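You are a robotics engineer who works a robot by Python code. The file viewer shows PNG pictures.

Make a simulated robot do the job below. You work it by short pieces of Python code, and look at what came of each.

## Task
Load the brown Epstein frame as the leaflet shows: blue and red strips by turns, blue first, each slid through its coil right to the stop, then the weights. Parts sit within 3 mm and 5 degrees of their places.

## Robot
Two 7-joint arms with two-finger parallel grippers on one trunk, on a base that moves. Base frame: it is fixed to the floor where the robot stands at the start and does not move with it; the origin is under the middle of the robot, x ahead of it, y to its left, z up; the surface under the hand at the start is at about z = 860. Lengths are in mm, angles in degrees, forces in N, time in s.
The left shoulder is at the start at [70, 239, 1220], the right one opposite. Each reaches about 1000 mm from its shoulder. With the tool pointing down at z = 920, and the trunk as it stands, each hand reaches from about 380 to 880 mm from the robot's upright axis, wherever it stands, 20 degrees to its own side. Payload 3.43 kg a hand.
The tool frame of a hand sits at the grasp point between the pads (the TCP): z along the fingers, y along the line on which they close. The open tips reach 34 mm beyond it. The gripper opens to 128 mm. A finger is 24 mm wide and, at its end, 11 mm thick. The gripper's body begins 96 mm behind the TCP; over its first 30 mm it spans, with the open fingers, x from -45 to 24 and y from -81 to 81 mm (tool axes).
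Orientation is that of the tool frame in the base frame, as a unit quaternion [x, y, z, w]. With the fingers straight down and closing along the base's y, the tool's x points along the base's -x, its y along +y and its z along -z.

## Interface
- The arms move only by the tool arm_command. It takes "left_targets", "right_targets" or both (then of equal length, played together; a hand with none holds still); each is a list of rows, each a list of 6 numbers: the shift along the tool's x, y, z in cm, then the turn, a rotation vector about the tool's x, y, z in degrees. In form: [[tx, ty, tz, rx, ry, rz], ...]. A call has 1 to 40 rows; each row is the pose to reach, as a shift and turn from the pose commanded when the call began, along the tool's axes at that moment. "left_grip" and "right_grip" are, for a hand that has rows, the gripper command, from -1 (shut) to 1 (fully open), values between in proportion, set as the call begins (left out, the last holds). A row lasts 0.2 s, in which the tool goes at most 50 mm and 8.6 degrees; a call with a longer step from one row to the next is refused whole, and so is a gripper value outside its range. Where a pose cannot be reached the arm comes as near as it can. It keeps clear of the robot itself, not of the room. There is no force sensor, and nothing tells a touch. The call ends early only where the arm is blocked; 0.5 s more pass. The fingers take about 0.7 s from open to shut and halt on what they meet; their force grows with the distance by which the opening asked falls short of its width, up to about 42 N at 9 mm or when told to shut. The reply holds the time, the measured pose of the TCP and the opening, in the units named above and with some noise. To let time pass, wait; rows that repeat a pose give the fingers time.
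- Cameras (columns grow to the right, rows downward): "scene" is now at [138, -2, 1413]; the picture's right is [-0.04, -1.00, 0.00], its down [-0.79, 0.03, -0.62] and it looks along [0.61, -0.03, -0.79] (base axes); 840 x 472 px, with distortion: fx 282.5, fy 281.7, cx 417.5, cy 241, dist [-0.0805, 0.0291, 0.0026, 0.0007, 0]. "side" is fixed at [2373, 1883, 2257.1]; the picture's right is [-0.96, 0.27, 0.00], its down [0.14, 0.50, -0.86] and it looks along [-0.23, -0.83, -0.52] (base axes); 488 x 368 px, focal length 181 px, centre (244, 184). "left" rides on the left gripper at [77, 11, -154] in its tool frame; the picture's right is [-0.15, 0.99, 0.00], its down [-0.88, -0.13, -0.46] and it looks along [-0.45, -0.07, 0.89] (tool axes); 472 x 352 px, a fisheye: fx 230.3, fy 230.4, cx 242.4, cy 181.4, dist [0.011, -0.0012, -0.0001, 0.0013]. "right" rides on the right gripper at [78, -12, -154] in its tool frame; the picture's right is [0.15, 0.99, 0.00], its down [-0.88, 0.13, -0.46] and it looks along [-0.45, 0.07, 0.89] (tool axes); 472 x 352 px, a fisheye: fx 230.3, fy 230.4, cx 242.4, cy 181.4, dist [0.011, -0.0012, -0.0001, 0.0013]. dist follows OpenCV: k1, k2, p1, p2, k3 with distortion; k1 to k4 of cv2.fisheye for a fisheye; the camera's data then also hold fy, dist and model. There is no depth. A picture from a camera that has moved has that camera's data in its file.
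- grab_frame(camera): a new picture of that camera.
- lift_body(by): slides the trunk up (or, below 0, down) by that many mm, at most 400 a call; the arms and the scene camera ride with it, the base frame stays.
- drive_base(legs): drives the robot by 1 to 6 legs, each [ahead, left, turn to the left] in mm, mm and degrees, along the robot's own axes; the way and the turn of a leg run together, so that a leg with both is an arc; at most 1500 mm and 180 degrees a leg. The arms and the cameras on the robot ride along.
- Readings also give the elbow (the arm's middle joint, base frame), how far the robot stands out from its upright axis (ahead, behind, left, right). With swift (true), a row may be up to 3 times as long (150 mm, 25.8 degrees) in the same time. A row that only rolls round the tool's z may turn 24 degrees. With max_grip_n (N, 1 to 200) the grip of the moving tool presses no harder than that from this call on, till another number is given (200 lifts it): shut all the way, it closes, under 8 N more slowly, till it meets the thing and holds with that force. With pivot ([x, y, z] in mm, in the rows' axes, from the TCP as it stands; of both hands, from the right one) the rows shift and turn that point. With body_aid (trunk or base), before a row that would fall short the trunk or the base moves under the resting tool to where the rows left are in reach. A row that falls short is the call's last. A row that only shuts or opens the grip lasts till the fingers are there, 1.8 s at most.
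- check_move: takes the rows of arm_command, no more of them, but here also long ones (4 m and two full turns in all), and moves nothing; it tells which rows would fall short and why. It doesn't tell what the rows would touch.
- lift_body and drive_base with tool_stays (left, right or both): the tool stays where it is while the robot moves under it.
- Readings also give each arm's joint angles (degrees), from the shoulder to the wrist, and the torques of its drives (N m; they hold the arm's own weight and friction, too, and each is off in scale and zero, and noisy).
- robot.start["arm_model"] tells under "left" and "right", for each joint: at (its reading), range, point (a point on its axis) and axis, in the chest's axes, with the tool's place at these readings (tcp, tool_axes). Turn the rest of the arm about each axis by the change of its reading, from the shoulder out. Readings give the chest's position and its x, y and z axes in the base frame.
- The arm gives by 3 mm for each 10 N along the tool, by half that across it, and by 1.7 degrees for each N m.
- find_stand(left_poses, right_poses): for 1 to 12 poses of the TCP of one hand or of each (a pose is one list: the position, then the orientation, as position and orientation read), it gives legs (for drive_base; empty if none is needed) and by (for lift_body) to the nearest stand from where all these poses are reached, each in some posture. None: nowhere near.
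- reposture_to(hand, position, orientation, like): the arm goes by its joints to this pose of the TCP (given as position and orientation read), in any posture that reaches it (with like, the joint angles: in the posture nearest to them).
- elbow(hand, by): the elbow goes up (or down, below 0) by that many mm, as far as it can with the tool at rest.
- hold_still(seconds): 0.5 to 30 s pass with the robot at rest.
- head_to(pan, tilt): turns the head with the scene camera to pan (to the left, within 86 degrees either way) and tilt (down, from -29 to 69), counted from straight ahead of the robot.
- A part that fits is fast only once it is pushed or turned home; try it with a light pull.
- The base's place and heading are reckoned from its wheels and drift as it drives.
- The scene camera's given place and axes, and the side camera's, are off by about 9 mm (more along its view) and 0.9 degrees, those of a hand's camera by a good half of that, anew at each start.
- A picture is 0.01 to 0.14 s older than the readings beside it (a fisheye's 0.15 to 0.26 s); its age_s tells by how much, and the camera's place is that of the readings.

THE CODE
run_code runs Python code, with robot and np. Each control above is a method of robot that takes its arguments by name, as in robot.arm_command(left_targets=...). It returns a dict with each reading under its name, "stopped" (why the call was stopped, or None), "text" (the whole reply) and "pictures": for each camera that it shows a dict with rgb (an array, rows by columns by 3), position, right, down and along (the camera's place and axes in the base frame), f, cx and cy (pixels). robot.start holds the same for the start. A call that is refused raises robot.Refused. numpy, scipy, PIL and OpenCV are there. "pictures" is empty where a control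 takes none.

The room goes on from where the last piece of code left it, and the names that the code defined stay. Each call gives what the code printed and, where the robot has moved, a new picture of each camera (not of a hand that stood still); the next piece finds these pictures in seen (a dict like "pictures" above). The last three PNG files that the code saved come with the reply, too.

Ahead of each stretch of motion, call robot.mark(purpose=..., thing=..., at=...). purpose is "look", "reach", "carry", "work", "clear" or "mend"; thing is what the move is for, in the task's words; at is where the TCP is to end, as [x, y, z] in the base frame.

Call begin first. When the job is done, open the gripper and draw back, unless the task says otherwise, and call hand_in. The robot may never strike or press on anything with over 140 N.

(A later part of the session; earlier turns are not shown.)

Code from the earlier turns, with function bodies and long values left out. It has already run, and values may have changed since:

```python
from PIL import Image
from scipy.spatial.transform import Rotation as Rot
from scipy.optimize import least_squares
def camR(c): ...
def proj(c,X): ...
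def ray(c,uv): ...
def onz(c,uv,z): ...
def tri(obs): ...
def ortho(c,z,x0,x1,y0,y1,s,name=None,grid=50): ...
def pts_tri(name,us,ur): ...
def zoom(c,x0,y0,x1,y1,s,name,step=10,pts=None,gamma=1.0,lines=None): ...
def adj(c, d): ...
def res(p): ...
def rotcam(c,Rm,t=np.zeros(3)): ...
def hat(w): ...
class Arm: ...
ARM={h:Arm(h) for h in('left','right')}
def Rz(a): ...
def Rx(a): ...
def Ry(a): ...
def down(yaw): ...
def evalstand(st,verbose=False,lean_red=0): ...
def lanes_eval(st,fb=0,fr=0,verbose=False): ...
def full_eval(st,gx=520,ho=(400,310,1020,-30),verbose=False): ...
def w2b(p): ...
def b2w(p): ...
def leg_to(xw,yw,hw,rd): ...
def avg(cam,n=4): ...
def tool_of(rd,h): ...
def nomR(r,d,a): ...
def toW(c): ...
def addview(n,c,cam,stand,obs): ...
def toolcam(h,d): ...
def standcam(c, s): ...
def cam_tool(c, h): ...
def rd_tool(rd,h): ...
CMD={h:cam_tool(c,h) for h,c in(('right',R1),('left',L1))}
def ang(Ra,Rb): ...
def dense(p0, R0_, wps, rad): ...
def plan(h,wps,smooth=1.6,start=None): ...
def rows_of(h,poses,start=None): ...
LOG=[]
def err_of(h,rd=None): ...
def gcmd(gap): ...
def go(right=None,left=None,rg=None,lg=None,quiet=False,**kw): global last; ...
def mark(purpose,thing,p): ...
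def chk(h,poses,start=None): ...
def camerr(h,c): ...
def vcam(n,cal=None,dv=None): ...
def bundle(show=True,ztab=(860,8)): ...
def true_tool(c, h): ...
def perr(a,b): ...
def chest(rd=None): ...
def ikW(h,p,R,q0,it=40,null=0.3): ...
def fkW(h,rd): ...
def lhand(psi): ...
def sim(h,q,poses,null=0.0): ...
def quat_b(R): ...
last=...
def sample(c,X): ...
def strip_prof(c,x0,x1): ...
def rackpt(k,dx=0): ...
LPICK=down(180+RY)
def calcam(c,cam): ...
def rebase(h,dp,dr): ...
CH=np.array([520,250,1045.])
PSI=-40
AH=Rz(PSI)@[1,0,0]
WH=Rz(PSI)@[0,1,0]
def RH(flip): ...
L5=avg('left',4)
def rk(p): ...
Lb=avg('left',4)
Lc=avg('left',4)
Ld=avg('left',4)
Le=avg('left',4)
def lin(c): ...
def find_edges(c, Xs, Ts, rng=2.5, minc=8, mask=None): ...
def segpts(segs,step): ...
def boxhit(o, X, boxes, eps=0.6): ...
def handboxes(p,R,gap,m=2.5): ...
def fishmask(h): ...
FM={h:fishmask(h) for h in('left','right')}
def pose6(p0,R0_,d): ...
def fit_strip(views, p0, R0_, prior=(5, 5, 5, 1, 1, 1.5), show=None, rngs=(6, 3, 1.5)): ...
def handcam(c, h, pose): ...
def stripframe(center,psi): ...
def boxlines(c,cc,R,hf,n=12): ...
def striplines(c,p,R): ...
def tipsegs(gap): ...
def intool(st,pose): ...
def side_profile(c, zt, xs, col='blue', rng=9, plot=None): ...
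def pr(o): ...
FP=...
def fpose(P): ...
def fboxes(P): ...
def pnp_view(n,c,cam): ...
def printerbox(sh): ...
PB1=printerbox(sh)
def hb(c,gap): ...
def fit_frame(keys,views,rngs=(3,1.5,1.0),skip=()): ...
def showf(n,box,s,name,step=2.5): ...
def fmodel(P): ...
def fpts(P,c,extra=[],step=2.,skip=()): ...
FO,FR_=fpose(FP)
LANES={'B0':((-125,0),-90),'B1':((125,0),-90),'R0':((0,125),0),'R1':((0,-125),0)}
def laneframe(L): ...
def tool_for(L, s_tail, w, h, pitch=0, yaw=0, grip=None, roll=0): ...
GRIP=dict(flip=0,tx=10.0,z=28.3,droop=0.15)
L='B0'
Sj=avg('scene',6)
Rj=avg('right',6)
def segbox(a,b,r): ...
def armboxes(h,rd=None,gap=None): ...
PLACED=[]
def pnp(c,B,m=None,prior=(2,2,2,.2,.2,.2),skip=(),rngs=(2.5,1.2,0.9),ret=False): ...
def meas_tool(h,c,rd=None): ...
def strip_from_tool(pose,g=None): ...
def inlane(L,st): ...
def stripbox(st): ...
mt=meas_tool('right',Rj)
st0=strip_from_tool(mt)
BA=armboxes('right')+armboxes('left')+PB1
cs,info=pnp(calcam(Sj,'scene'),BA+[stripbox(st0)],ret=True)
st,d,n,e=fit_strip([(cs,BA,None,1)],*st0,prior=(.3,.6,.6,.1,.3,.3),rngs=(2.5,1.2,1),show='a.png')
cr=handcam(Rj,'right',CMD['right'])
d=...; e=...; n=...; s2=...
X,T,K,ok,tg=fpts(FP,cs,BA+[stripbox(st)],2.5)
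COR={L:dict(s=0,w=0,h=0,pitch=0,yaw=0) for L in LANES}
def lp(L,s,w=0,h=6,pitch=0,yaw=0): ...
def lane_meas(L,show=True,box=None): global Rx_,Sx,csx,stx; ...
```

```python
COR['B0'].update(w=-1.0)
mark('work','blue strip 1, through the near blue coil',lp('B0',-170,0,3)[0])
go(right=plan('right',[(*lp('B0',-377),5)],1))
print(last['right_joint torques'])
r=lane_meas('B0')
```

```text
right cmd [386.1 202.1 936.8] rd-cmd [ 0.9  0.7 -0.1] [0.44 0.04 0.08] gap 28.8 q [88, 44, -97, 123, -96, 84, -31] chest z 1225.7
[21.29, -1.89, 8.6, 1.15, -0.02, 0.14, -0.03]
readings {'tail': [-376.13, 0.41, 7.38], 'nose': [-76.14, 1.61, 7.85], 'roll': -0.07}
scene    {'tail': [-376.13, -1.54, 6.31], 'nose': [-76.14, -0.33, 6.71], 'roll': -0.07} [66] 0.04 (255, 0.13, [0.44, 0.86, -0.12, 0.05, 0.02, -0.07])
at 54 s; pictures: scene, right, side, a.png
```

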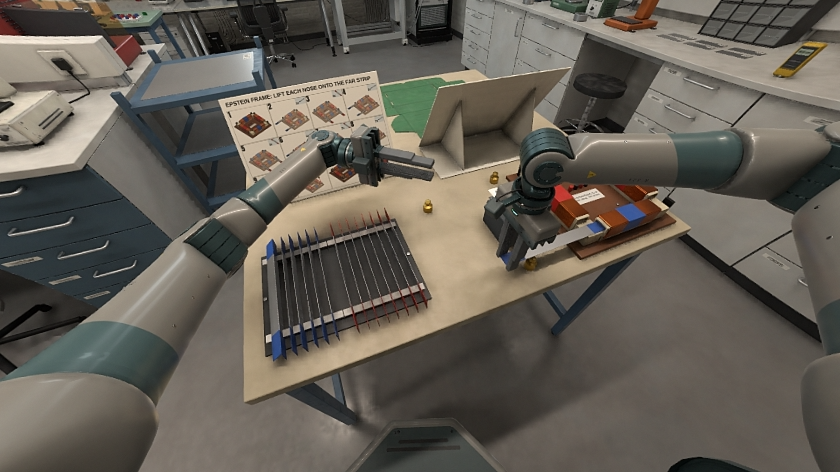

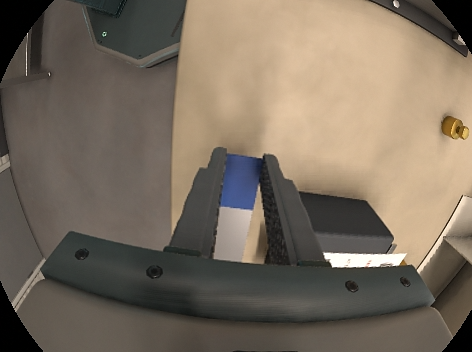

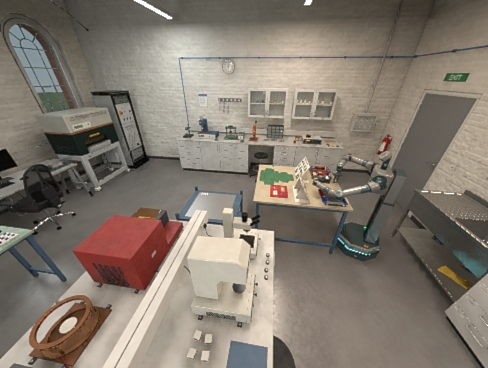

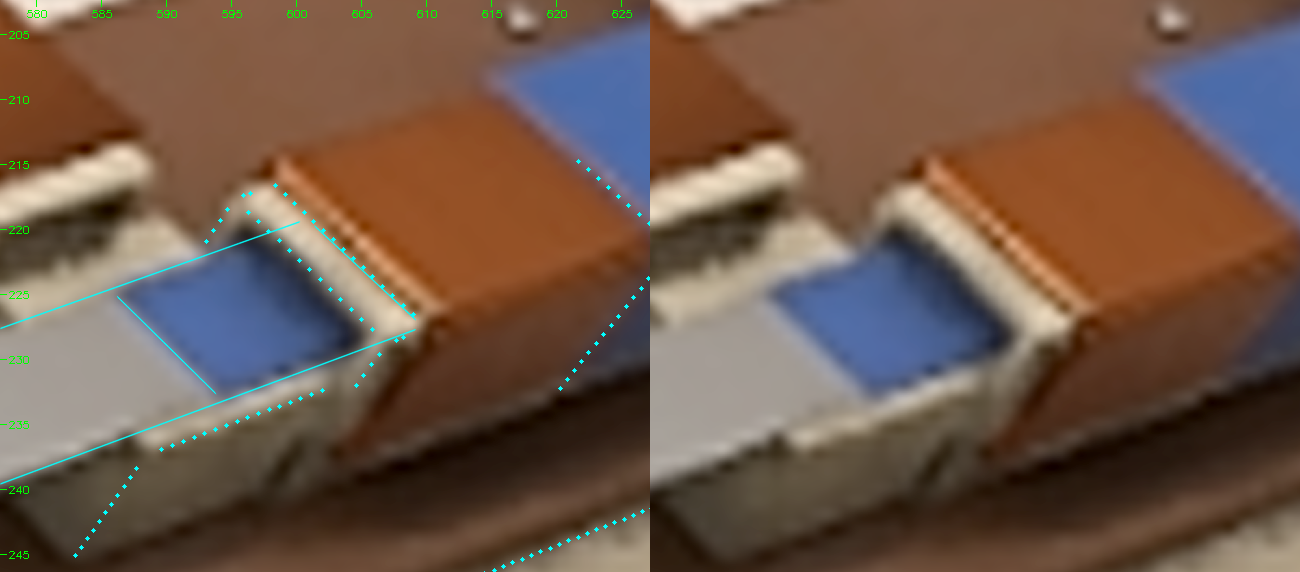

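```python
go(right=plan('right',[(*lp('B0',-265),22),(*lp('B0',-173,0,4),22)],2))
print(last['right_joint torques'])
def hand_pnp(c,extra=[],show=None,box=(100,120,400,275),s=4):
    mt=meas_tool('right',c); cr=handcam(c,'right',mt)
    B=handboxes(*mt,last['right_finger_gap'],2)+PB1+PLACED+extra
    cr,info=pnp(cr,B,FM['right'],prior=(1.2,1.2,1.2,.15,.15,.15),ret=True,rngs=(4,2,1.2))
    tt=true_tool(cr,'right')
    if show:
        X,T,K,ok,tg=fpts(FP,cr,B,2.); zoom(c,*box,s,show,pts=proj(cr,X[ok]),gamma=0.8,step=20)
    return tt,cr,info
r=lane_meas('B0')
Rk=avg('right',6)
tt,cr,info=hand_pnp(Rk,[stripbox(strip_from_tool(CMD['right']))],'b.png',(150,120,472,280)); print(info,perr(tt,CMD['right']),inlane('B0',strip_from_tool(tt)))
```

```text
right cmd [390.4  -1.9 934.8] rd-cmd [ 0.8 -0.4  1.4] [0.44 0.04 0.08] gap 28.8 q [89, 61, -97, 106, -93, 83, -65] chest z 1224.6
[19.68, -1.94, 9.27, 0.37, -0.02, 0.16, 0.01]
readings {'tail': [-170.13, -0.35, 5.47], 'nose': [129.86, 1.13, 6.14], 'roll': -0.11}
scene    {'tail': [-170.14, -0.39, 5.41], 'nose': [129.79, -6.47, 7.94], 'roll': -0.11} [26] 0.1 (643, 0.11, [0.25, 1.31, -0.37, 0.06, 0.02, -0.1])
(441, 0.14, [0.27, -2.04, 1.7, 0.15, -0.09, 0.07]) (array([ 0.53,  0.32, -2.55]), array([0.56, 0.19, 0.01])) {'tail': [-171.59, -0.55, 2.85], 'nose': [128.41, 0.4, 2.77], 'roll': -0.18}
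at 57 s; pictures: scene, right, side, a.png, b.png
```

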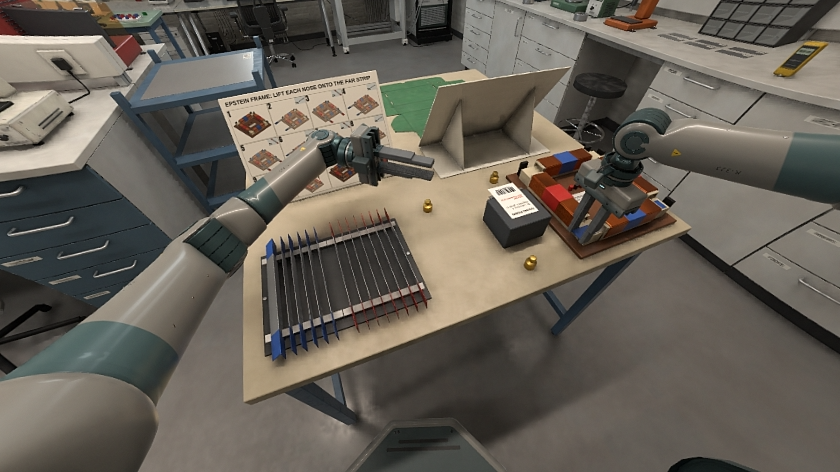

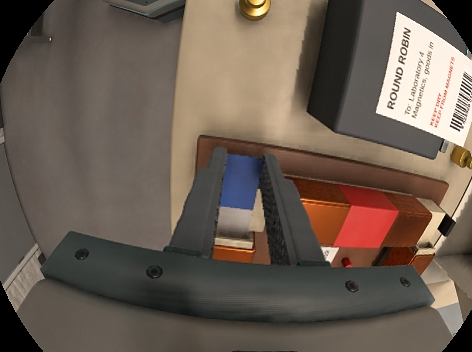

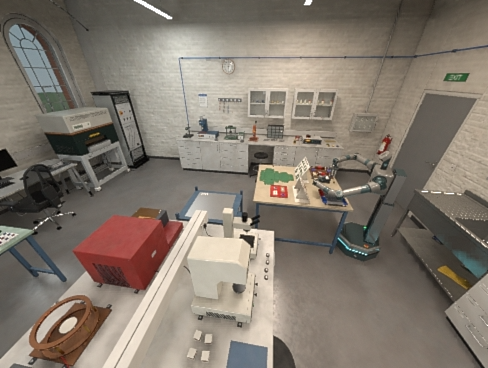

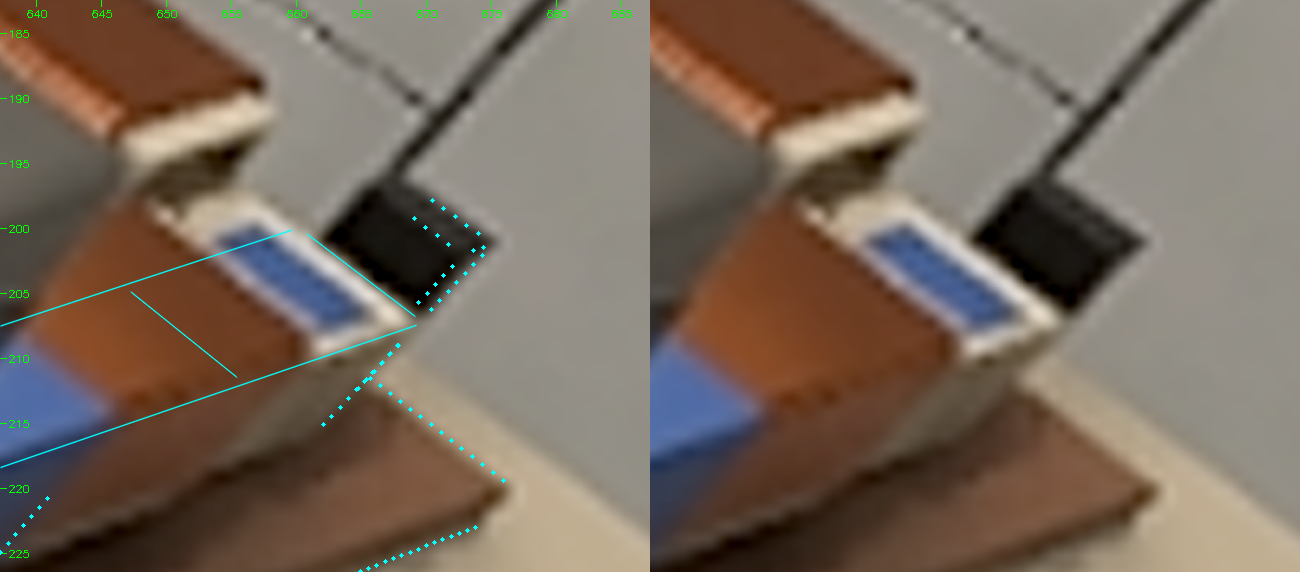

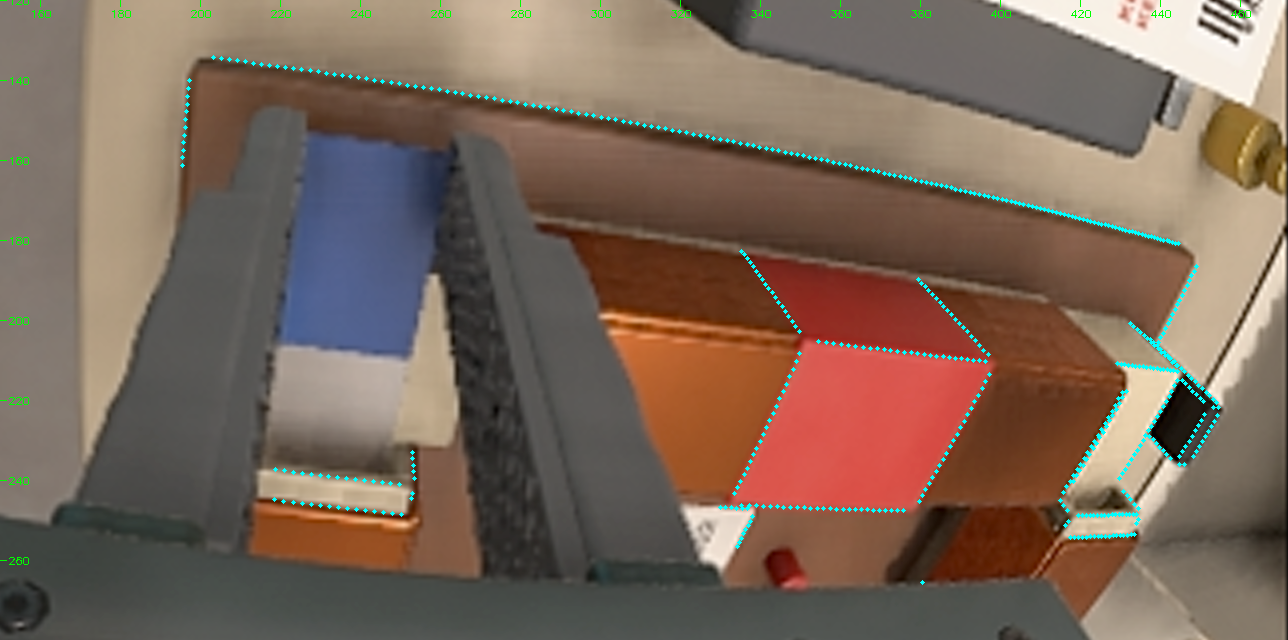

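```python
hl=2.8
mark('work','blue strip 1, push to the stop',lp('B0',-171,0,hl)[0])
go(right=[lp('B0',-173,0,hl)]*2+plan('right',[(*lp('B0',-200,0,hl),14)],1,start=lp('B0',-173,0,hl)),rg=40)
Rl=avg('right',4)
go(right=[CMD['right']]+plan('right',[(*lp('B0',-178,0,hl),9),(*lp('B0',-171,0,hl),3.5)],1),rg=4)
print(last['right_joint torques'])
Rm=avg('right',6); Sm=avg('scene',6)
tt,cr,info=hand_pnp(Rm,[stripbox((laneframe('B0')[0]+laneframe('B0')[1]@[-149,0,1.1],laneframe('B0')[1]))]); print(info,perr(tt,CMD['right']),inlane('B0',strip_from_tool(tt)))
Image.fromarray(np.hstack([zoom(c,190,130,300,270,6,None,gamma=0.7) for c in(Rl,Rm)])).save('a.png')
zoom(Sm,635,185,685,225,20,'b.png',gamma=0.7,step=5)
```

```text
right cmd [389.9  25.1 933.6] rd-cmd [-0.4  1.6 -0. ] [ 0.2  -0.35 -0.02] gap 40.1 q [89, 60, -97, 109, -94, 83, -60] chest z 1224.6
right cmd [390.5  -3.9 933.6] rd-cmd [ 0.3  4.1 -2.4] [ 0.58 -0.18  0.24] gap 4.0 q [90, 61, -98, 106, -93, 82, -65] chest z 1224.3
[18.92, -0.22, 9.04, -1.26, -1.01, 0.32, -0.05]
(477, 0.14, [-0.31, -0.78, 1.56, 0.06, -0.03, 0.12]) (array([-0.42,  2.65, -3.82]), array([ 0.61, -0.18,  0.06])) {'tail': [-171.96, -1.28, 0.38], 'nose': [128.04, -0.1, 0.09], 'roll': 0.19}
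at 61 s; pictures: scene, right, side, a.png, b.png
```

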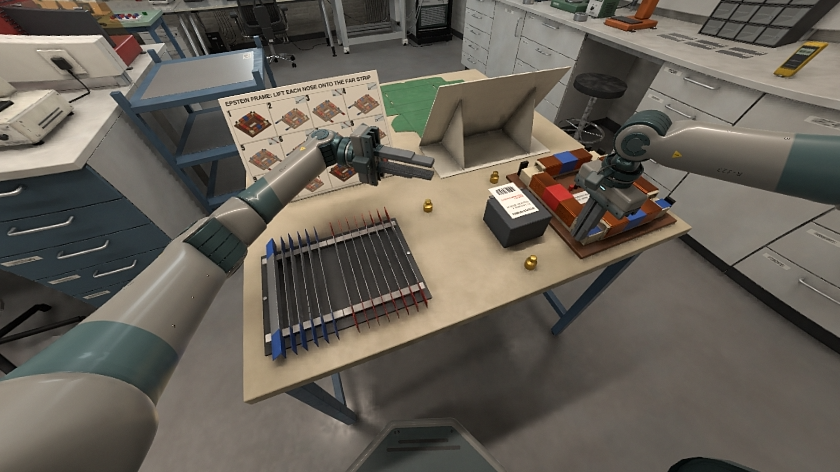

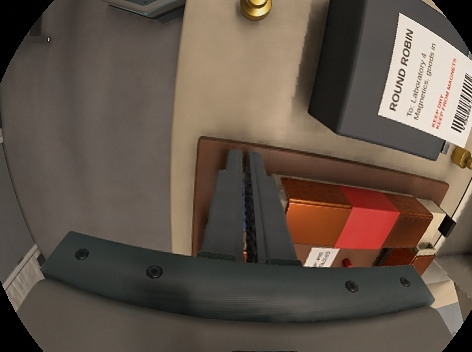

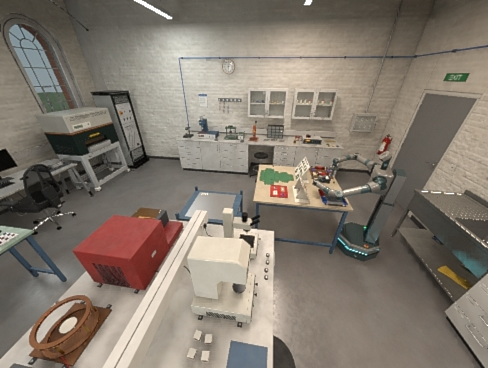

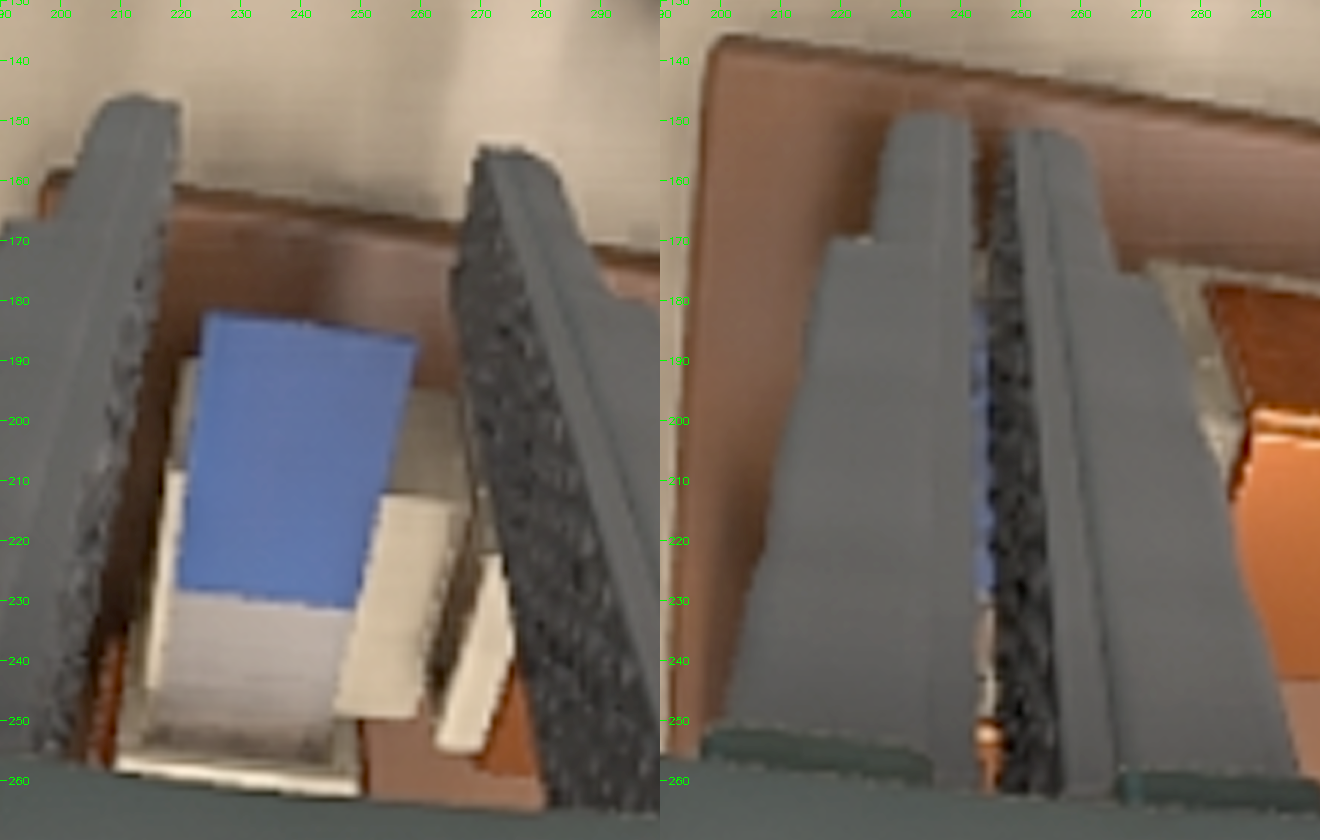

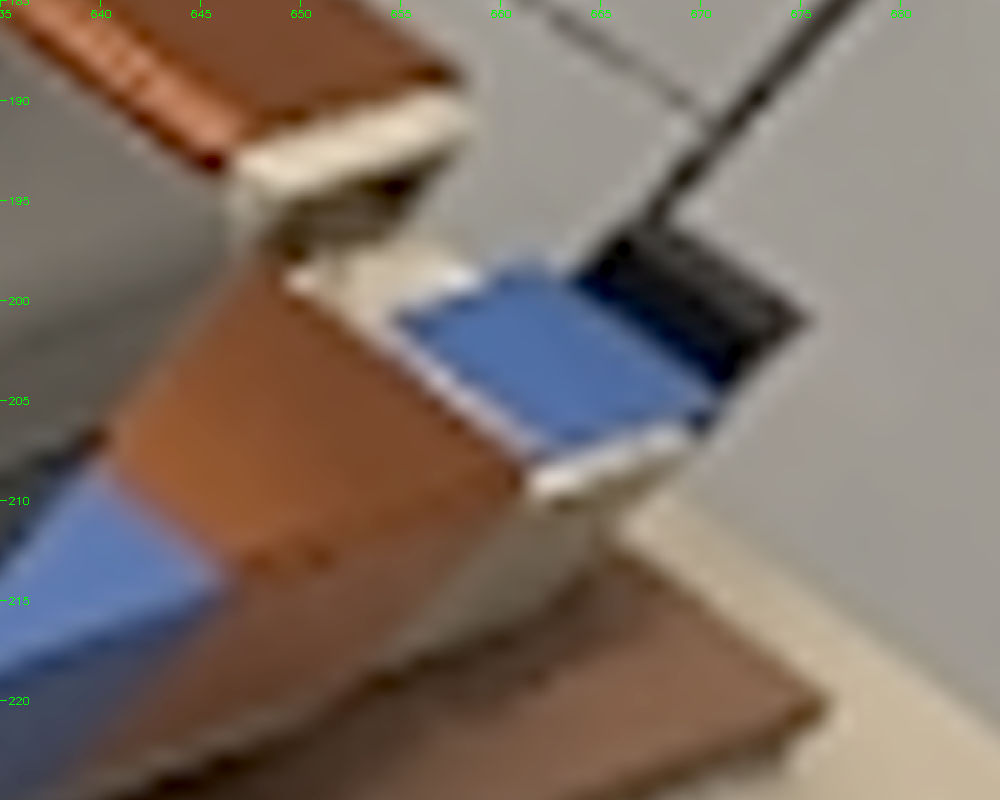

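```python
o,R=laneframe('B0')
for h in(1.1,3,5): print(h,[(R.T@(onz(csx,u,FO[2]+h)-o)).round(1).tolist() for u in((657.3,199.5),(665.8,207))])
def placed_frame(L,n,t=1.1):
    o,R=laneframe(L); return o+R@[-149.3,0,(n+1)*t],R
PLACED.append(stripbox(placed_frame('B0',0)))
ZP=900.5; LH=(CH+24.3*WH,lhand(PSI)); LB=(LH[0]+88.5*WH,LH[1])
HOFF={0:np.array([-0.8,3.2,-3.0]),1:np.array([-0.8,3.2,-3.0])}
def RHp(flip,up=0):
    d=HOFF[flip]; return RH(flip)[0]+d[0]*AH+d[1]*WH+[0,0,d[2]+up],down(PSI+0.2-(180 if flip else 0))
def left_to_hover(k): return [(rackpt(k)+[0,0,ZP+75],LPICK)]
def left_down(k): return [(rackpt(k)+[0,0,ZP+35],LPICK,22),(rackpt(k)+[0,0,ZP],LPICK,12)]
def right_clear(L,hl,flip):
    a=lp(L,-181,0,hl); b=lp(L,-186,0,hl+75)
    return [(*a,8),(*b,30),RHp(flip,45)]
k=9
mark('reach','blue strip 2',rackpt(k)+[0,0,ZP])
pl=plan('left',left_to_hover(k)+left_down(k),1.6); prr=plan('right',right_clear('B0',hl,0),1.6)
go(left=pl,right=prr,lg=9,rg=52)
La=avg('left',3); Sa=avg('scene',5)
zoom(La,195,0,295,250,4,'a.png',gamma=0.7,step=20)
csa=pnp(calcam(Sa,'scene'),armboxes('right')+armboxes('left')+PB1+PLACED)
zoom(Sa,560,180,690,255,10,'b.png',gamma=0.8,lines=striplines(csa,*placed_frame('B0',0)))
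```

```text
1.1 [[135.5, 16.7, 1.1], [131.7, -13.3, 1.1]]
3 [[132.6, 15.6, 3.0], [128.7, -14.2, 3.0]]
5 [[129.4, 14.5, 5.0], [125.6, -15.2, 5.0]]
right cmd [ 415.7  341.7 1114. ] rd-cmd [ 1.5  1.  -3.4] [ 0.23 -0.03 -0.02] gap 52.1 q [104, 25, -86, 117, -75, 92, -67] chest z 1226.4
left cmd [504.1 593.9 900.5] rd-cmd [0.8 0.5 0.9] [ 0.08 -0.34 -0.19] gap 8.0 q [86, 47, -100, 124, -100, 81, 98] chest z 1226.4
at 65 s; pictures: scene, right, left, side, a.png, b.png
```

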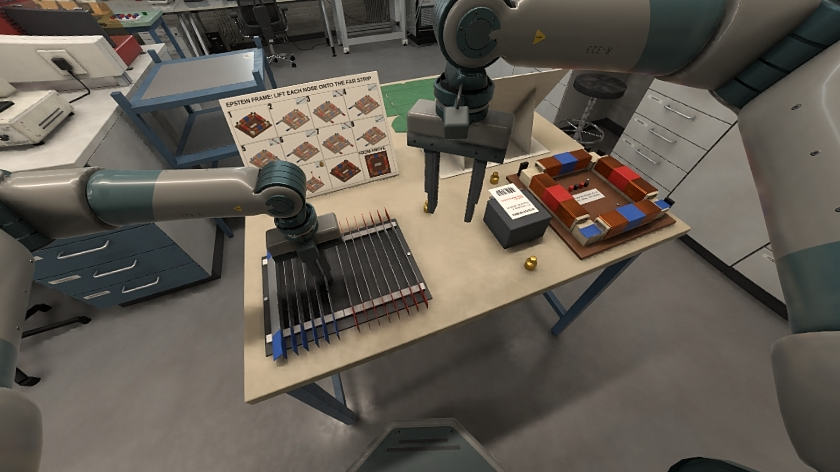

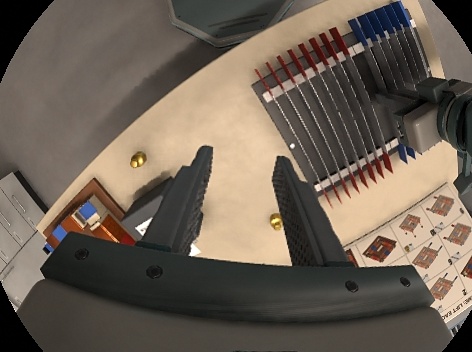

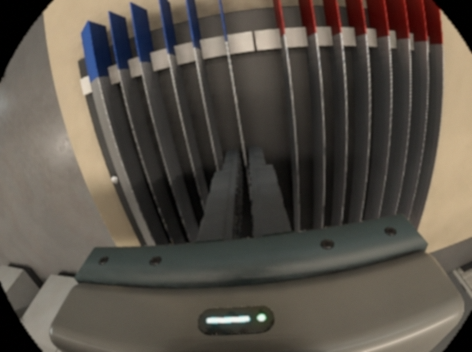

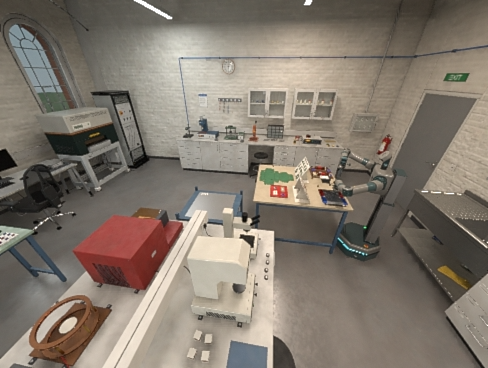

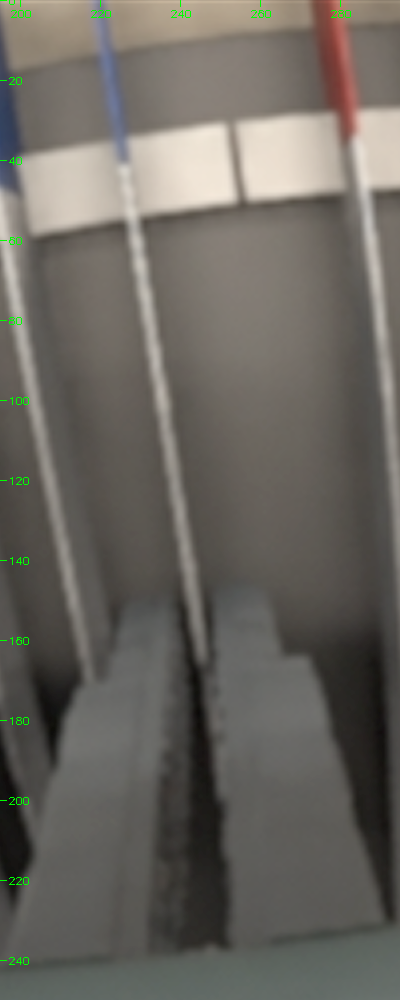

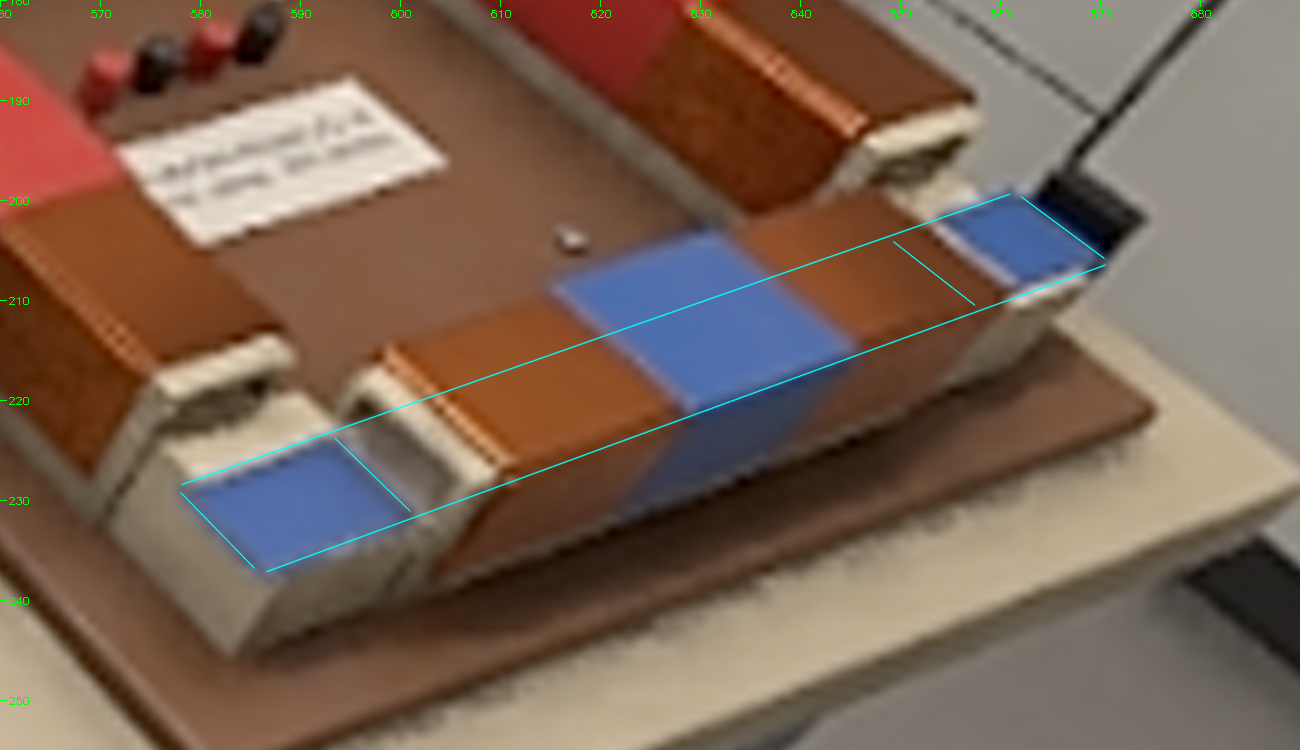

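```python
def left_fetch(k,name):
    pk=rackpt(k)+[0,0,ZP]
    go(left=[CMD['left']]*3,lg=0,quiet=True)
    mark('carry',name+', to the right hand',LH[0])
    go(left=plan('left',[(pk+[0,0,16],LPICK,7),(pk+[0,0,95],LPICK,22),(LH[0],LH[1],26)],2))
def hand_look(flip,prior=(5,5,5,.5,.5,1.5),start=None,gap=None,show=None,n=5):
    global Rz_
    Rz_=avg('right',n); cr=handcam(Rz_,'right',CMD['right']); B=handboxes(*CMD['right'],gap or last['right_finger_gap'],1.5)+handboxes(*CMD['left'],last['left_finger_gap'])
    p0=start or stripframe(CH+3*WH-1.0*AH+[0,0,-3],PSI)
    st,d,n,e=fit_strip([(cr,B,FM['right'],1)],*p0,prior=prior,show=show)
    p,R=CMD['right']; t=R.T@(st[0]-p); Rr=(R@down(180 if flip else 0).T).T@st[1]; a=np.degrees(Rot.from_matrix(Rr).as_rotvec())
    print('strip in right tool',t.round(2),'roll,droop,yaw',a.round(2),n,round(e,2)); return st,t,a
left_fetch(9,'blue strip 2')
st,t,a=hand_look(0,show='a.png')
```

```text
left cmd [ 535.6  268.6 1045. ] rd-cmd [-0.2 -1.2  1.1] [ 0.18 -0.51  0.03] gap 0.0 q [59, 17, -58, 70, -40, 70, 8] chest z 1222.6
strip in right tool [1.074e+01 5.000e-02 7.112e+01] roll,droop,yaw [ 0.   -0.   -0.17] [3] 0.04
at 71 s; pictures: scene, left, side, a.png
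```

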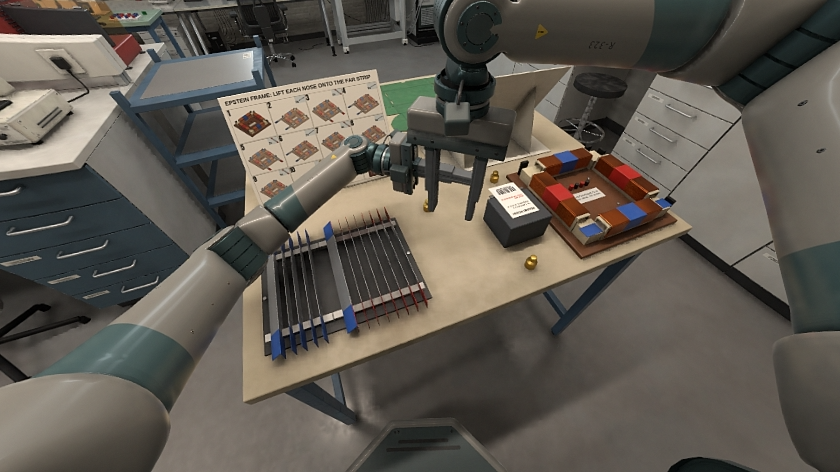

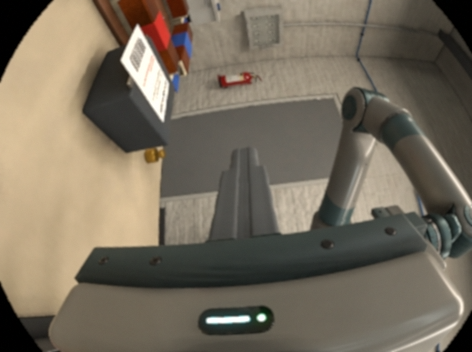

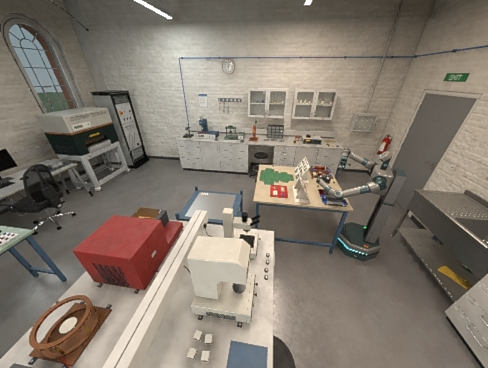

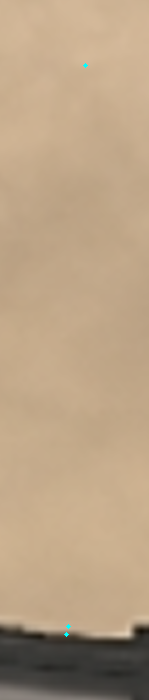

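```python
for i,(c,r) in enumerate(LOG):
    if i>=7: print(i,r['clock'],c['left'][0].round(1),r['left_finger_gap'],r['left_joint torques'],(rd_tool(r,'left')[0]-c['left'][0]).round(1))
S4=avg('scene',6); R8=avg('right',6)
zoom(S4,300,205,400,345,8,'a.png',gamma=0.8)
zoom(R8,300,0,440,200,6,'b.png',gamma=0.8)
```

```text
7 15.3 [ 514.9  812.6 1209.9] 128.5 [16.48, 13.29, 6.82, -4.98, 0.06, 0.09, 0.02] [ 1.9 -2.   1. ]
8 21.8 [ 502.9  719.7 1000. ] 128.5 [21.95, 1.21, 7.44, 0.09, 0.07, 0.13, 0.08] [-0.4 -0.4 -1. ]
9 23.3 [502.4 719.2 931.6] 8.1 [21.08, 2.66, 7.01, 1.43, -0.04, -0.04, 0.09] [-0.1  1.2 -1. ]
10 24.6 [501.7 719.8 906. ] 8.1 [21.13, 2.92, 6.96, 2.19, -0.05, 0.09, 0.08] [0.7 0.1 1. ]
11 25.1 [501.7 719.8 906. ] 0.0 [21.64, 2.84, 7.54, 1.97, 0.0, -0.39, -0.11] [ 0.5 -0.   0.8]
12 29.8 [ 539.2  272.8 1045. ] 0.0 [36.13, 2.13, 7.13, 5.69, 1.1, -0.02, -0.08] [ 0.8 -2.3 -0.9]
13 34.0 [504.5 572.9 899. ] 7.9 [27.23, 1.58, 7.16, -0.33, -0.33, 0.27, -0.04] [ 1.  -0.6 -0. ]
14 35.0 [504.5 572.9 899. ] 0.0 [27.63, 1.64, 6.69, 0.36, -0.38, 0.14, 0.07] [ 0.8 -1.3 -0. ]
15 36.1 [504.5 572.9 905. ] 0.0 [29.66, 1.47, 8.12, 1.4, 0.05, -0.24, -0.02] [ 1.2 -0.1 -2.1]
16 37.6 [504.5 572.9 954. ] 0.0 [29.14, 0.84, 7.88, -0.17, 0.06, 0.12, 0.03] [-0.2 -0.3 -0.9]
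17 42.0 [ 534.7  267.5 1045. ] 0.0 [35.54, 1.26, 7.22, 5.91, 1.25, -0.15, -0.08] [ 0.1 -1.   0.1]
18 43.5 [ 534.7  267.5 1045. ] 0.0 [35.79, 1.99, 7.34, 5.86, 1.18, -0.12, -0.04] [ 0.3 -0.8 -0.1]
19 44.2 [ 534.7  267.5 1045. ] 0.0 [36.71, 0.65, 7.22, 8.33, 1.67, 0.49, 0.04] [ 2.7 -1.2 -1.3]
20 45.0 [ 534.7  267.5 1045. ] 21.9 [35.08, 1.96, 6.91, 5.73, 1.01, -0.13, -0.03] [-0.1 -0.6 -0.1]
21 47.0 [ 592.5  336.4 1045. ] 21.9 [36.97, 3.01, 6.54, 6.17, 1.05, -0.14, 0.01] [ 2.4 -1.   1.7]
22 50.7 [ 592.5  336.4 1045. ] 21.9 [36.14, 2.45, 6.68, 5.85, 1.1, -0.06, -0.02] [ 2.4 -1.4  1.6]
23 51.8 [ 592.5  336.4 1045. ] 21.9 [36.12, 2.33, 6.52, 5.61, 1.08, -0.04, -0.01] [ 2.3 -1.4  1.6]
24 52.7 [ 592.5  336.4 1045. ] 21.9 [36.21, 2.92, 6.42, 5.46, 1.09, -0.04, -0.06] [ 2.1 -1.6  1.7]
25 54.2 [ 592.5  336.4 1045. ] 21.9 [36.26, 2.44, 6.68, 5.83, 1.09, -0.03, -0.02] [ 2.2 -1.6  1.6]
26 57.2 [ 592.5  336.4 1045. ] 21.9 [36.15, 2.58, 6.42, 5.65, 1.1, -0.05, -0.02] [ 0.9 -3.5  1.6]
27 58.6 [ 592.5  336.4 1045. ] 21.9 [36.42, 2.46, 6.41, 5.88, 1.09, -0.11, 0.0] [ 0.9 -3.5  1.7]
28 60.5 [ 592.5  336.4 1045. ] 21.9 [36.45, 2.29, 6.36, 5.56, 1.12, 0.02, -0.05] [ 1.7 -2.6  1.8]
29 65.3 [504.1 593.9 900.5] 8.0 [27.93, 2.36, 7.32, 1.63, 0.04, 0.04, 0.01] [0.8 0.5 0.9]
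30 66.2 [504.1 593.9 900.5] 0.0 [27.42, 1.94, 7.3, 1.81, 0.02, -0.01, 0.03] [0.7 0.2 0.8]
31 71.3 [ 535.6  268.6 1045. ] 0.0 [35.29, 1.24, 6.68, 5.95, 1.04, -0.21, -0.05] [-0.2 -1.2  1.1]
at 71 s; pictures: a.png, b.png
```

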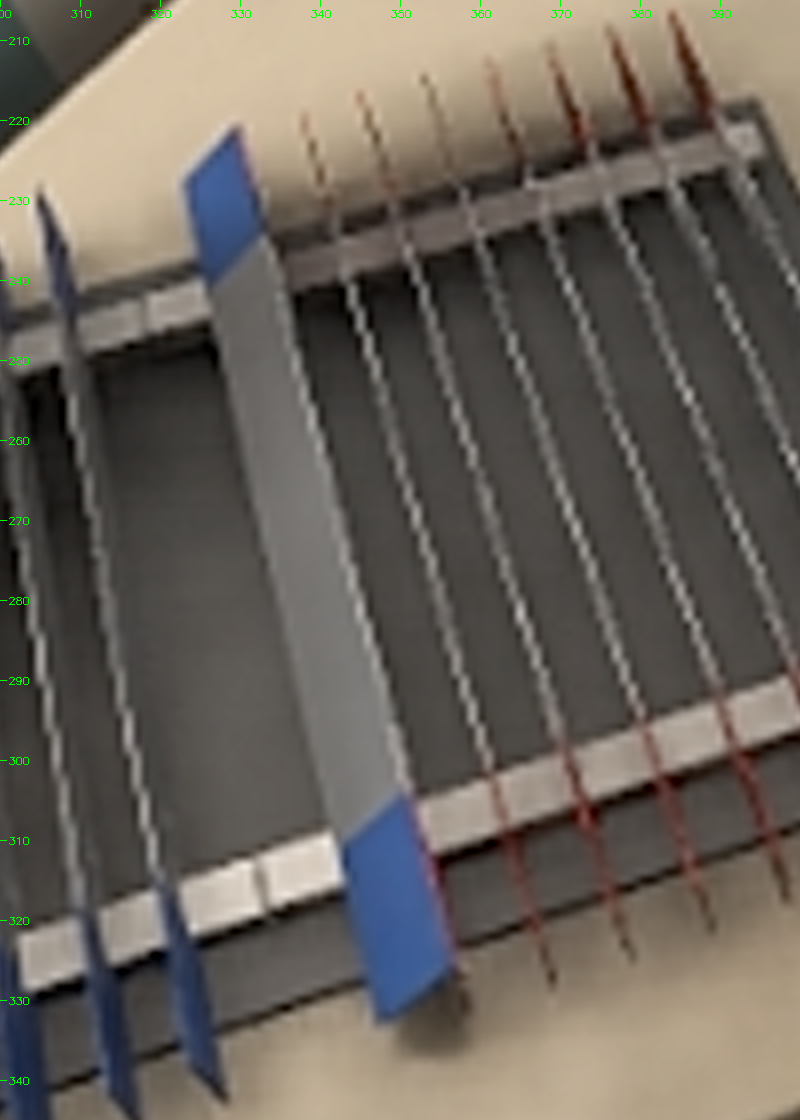

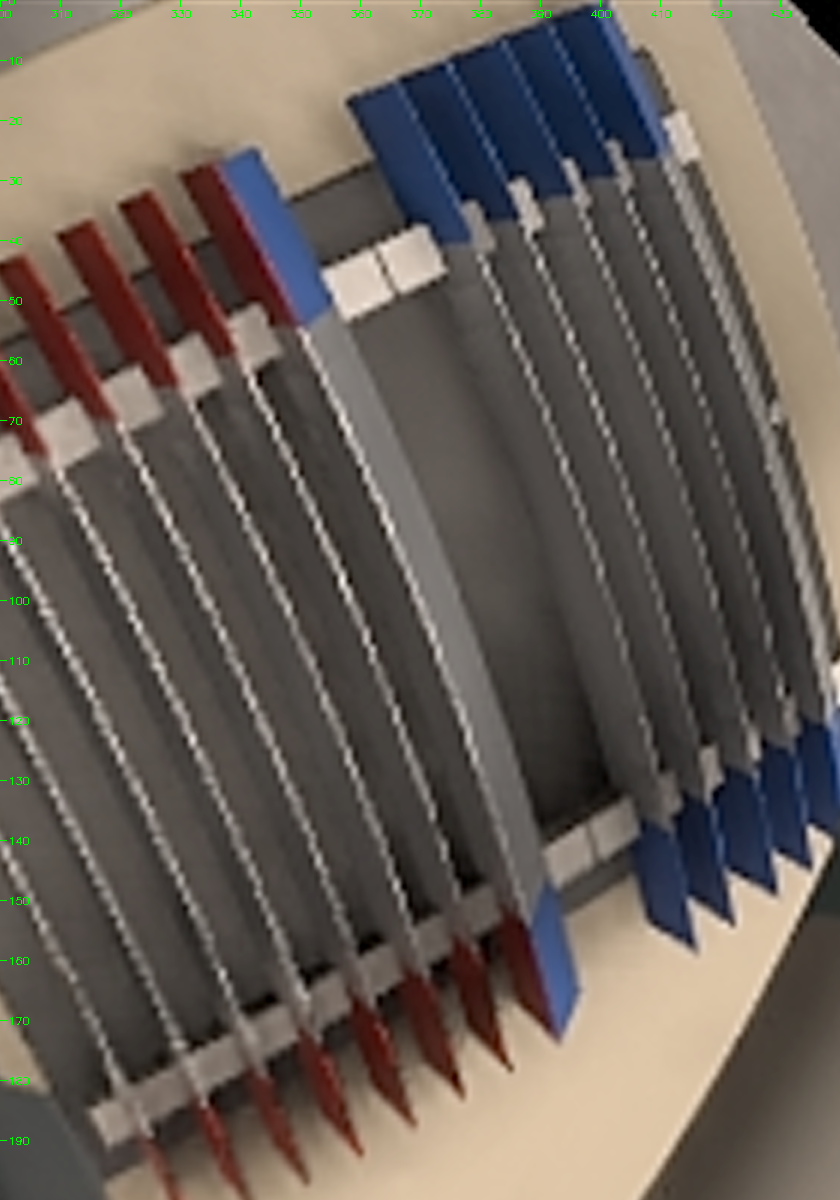

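```python
k=10; pk=rackpt(k)+[0,0,ZP]
mark('reach','blue strip 2',pk)
go(left=plan('left',left_to_hover(k)+left_down(k),1.6),lg=9)
La2=avg('left',4); Ra2=avg('right',4); print(last['left_joint torques'])
go(left=[CMD['left']]*3,lg=0); print(last['left_joint torques'])
Lb2=avg('left',6)
mark('carry','blue strip 2, to the right hand',LH[0])
go(left=plan('left',[(pk+[0,0,8],LPICK,7)],1.5)); print(last['left_joint torques'])
Lc2=avg('left',6); Rc2=avg('right',4)
last=robot.hold_still(seconds=1.0)
Ld2=avg('left',6); Rd2=avg('right',4)
Image.fromarray(np.hstack([zoom(c,205,0,275,250,4,None,gamma=0.7,step=20) for c in(La2,Lb2,Lc2,Ld2,Lb)])).save('a.png')
Image.fromarray(np.hstack([zoom(c,345,0,415,190,6,None,gamma=0.7,step=20) for c in(Ra2,Rc2,Rd2)])).save('b.png')
def gapline(c):
    g=c['rgb'].astype(float).mean(2)[175:230].mean(0); bg=(g[238:240].mean()+g[247:249].mean())/2; return round(float((1-g[240:247]/bg).sum()),2)
print([gapline(c) for c in(L5,Lb,Lc,Ld,Le,Lb2,Lc2,Ld2)])
```

```text
left cmd [503.7 614.9 900.5] rd-cmd [ 1.1 -0.8  0.8] [-0.04 -0.36  0.17] gap 8.0 q [86, 50, -99, 126, -100, 82, 96] chest z 1224.3
[26.01, 2.5, 6.96, 1.68, -0.07, -0.06, 0.03]
left cmd [503.7 614.9 900.5] rd-cmd [ 1.  -0.7  0.7] [-0.06 -0.25  0.17] gap 0.0 q [86, 50, -99, 126, -100, 82, 96] chest z 1224.3
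[26.96, 1.44, 8.05, 1.12, -0.1, -0.37, 0.07]
left cmd [503.7 614.9 908.5] rd-cmd [ 0.8 -0.9 -1.4] [ 0.27 -0.17  0.03] gap 0.0 q [86, 50, -100, 126, -100, 81, 96] chest z 1228.6
[28.83, 1.05, 8.88, 1.22, -0.08, -0.84, 0.05]
[0.09, 1.39, 1.34, 1.44, 1.27, 1.38, 1.35, 1.4]
at 79 s; pictures: scene, left, side, a.png, b.png
```

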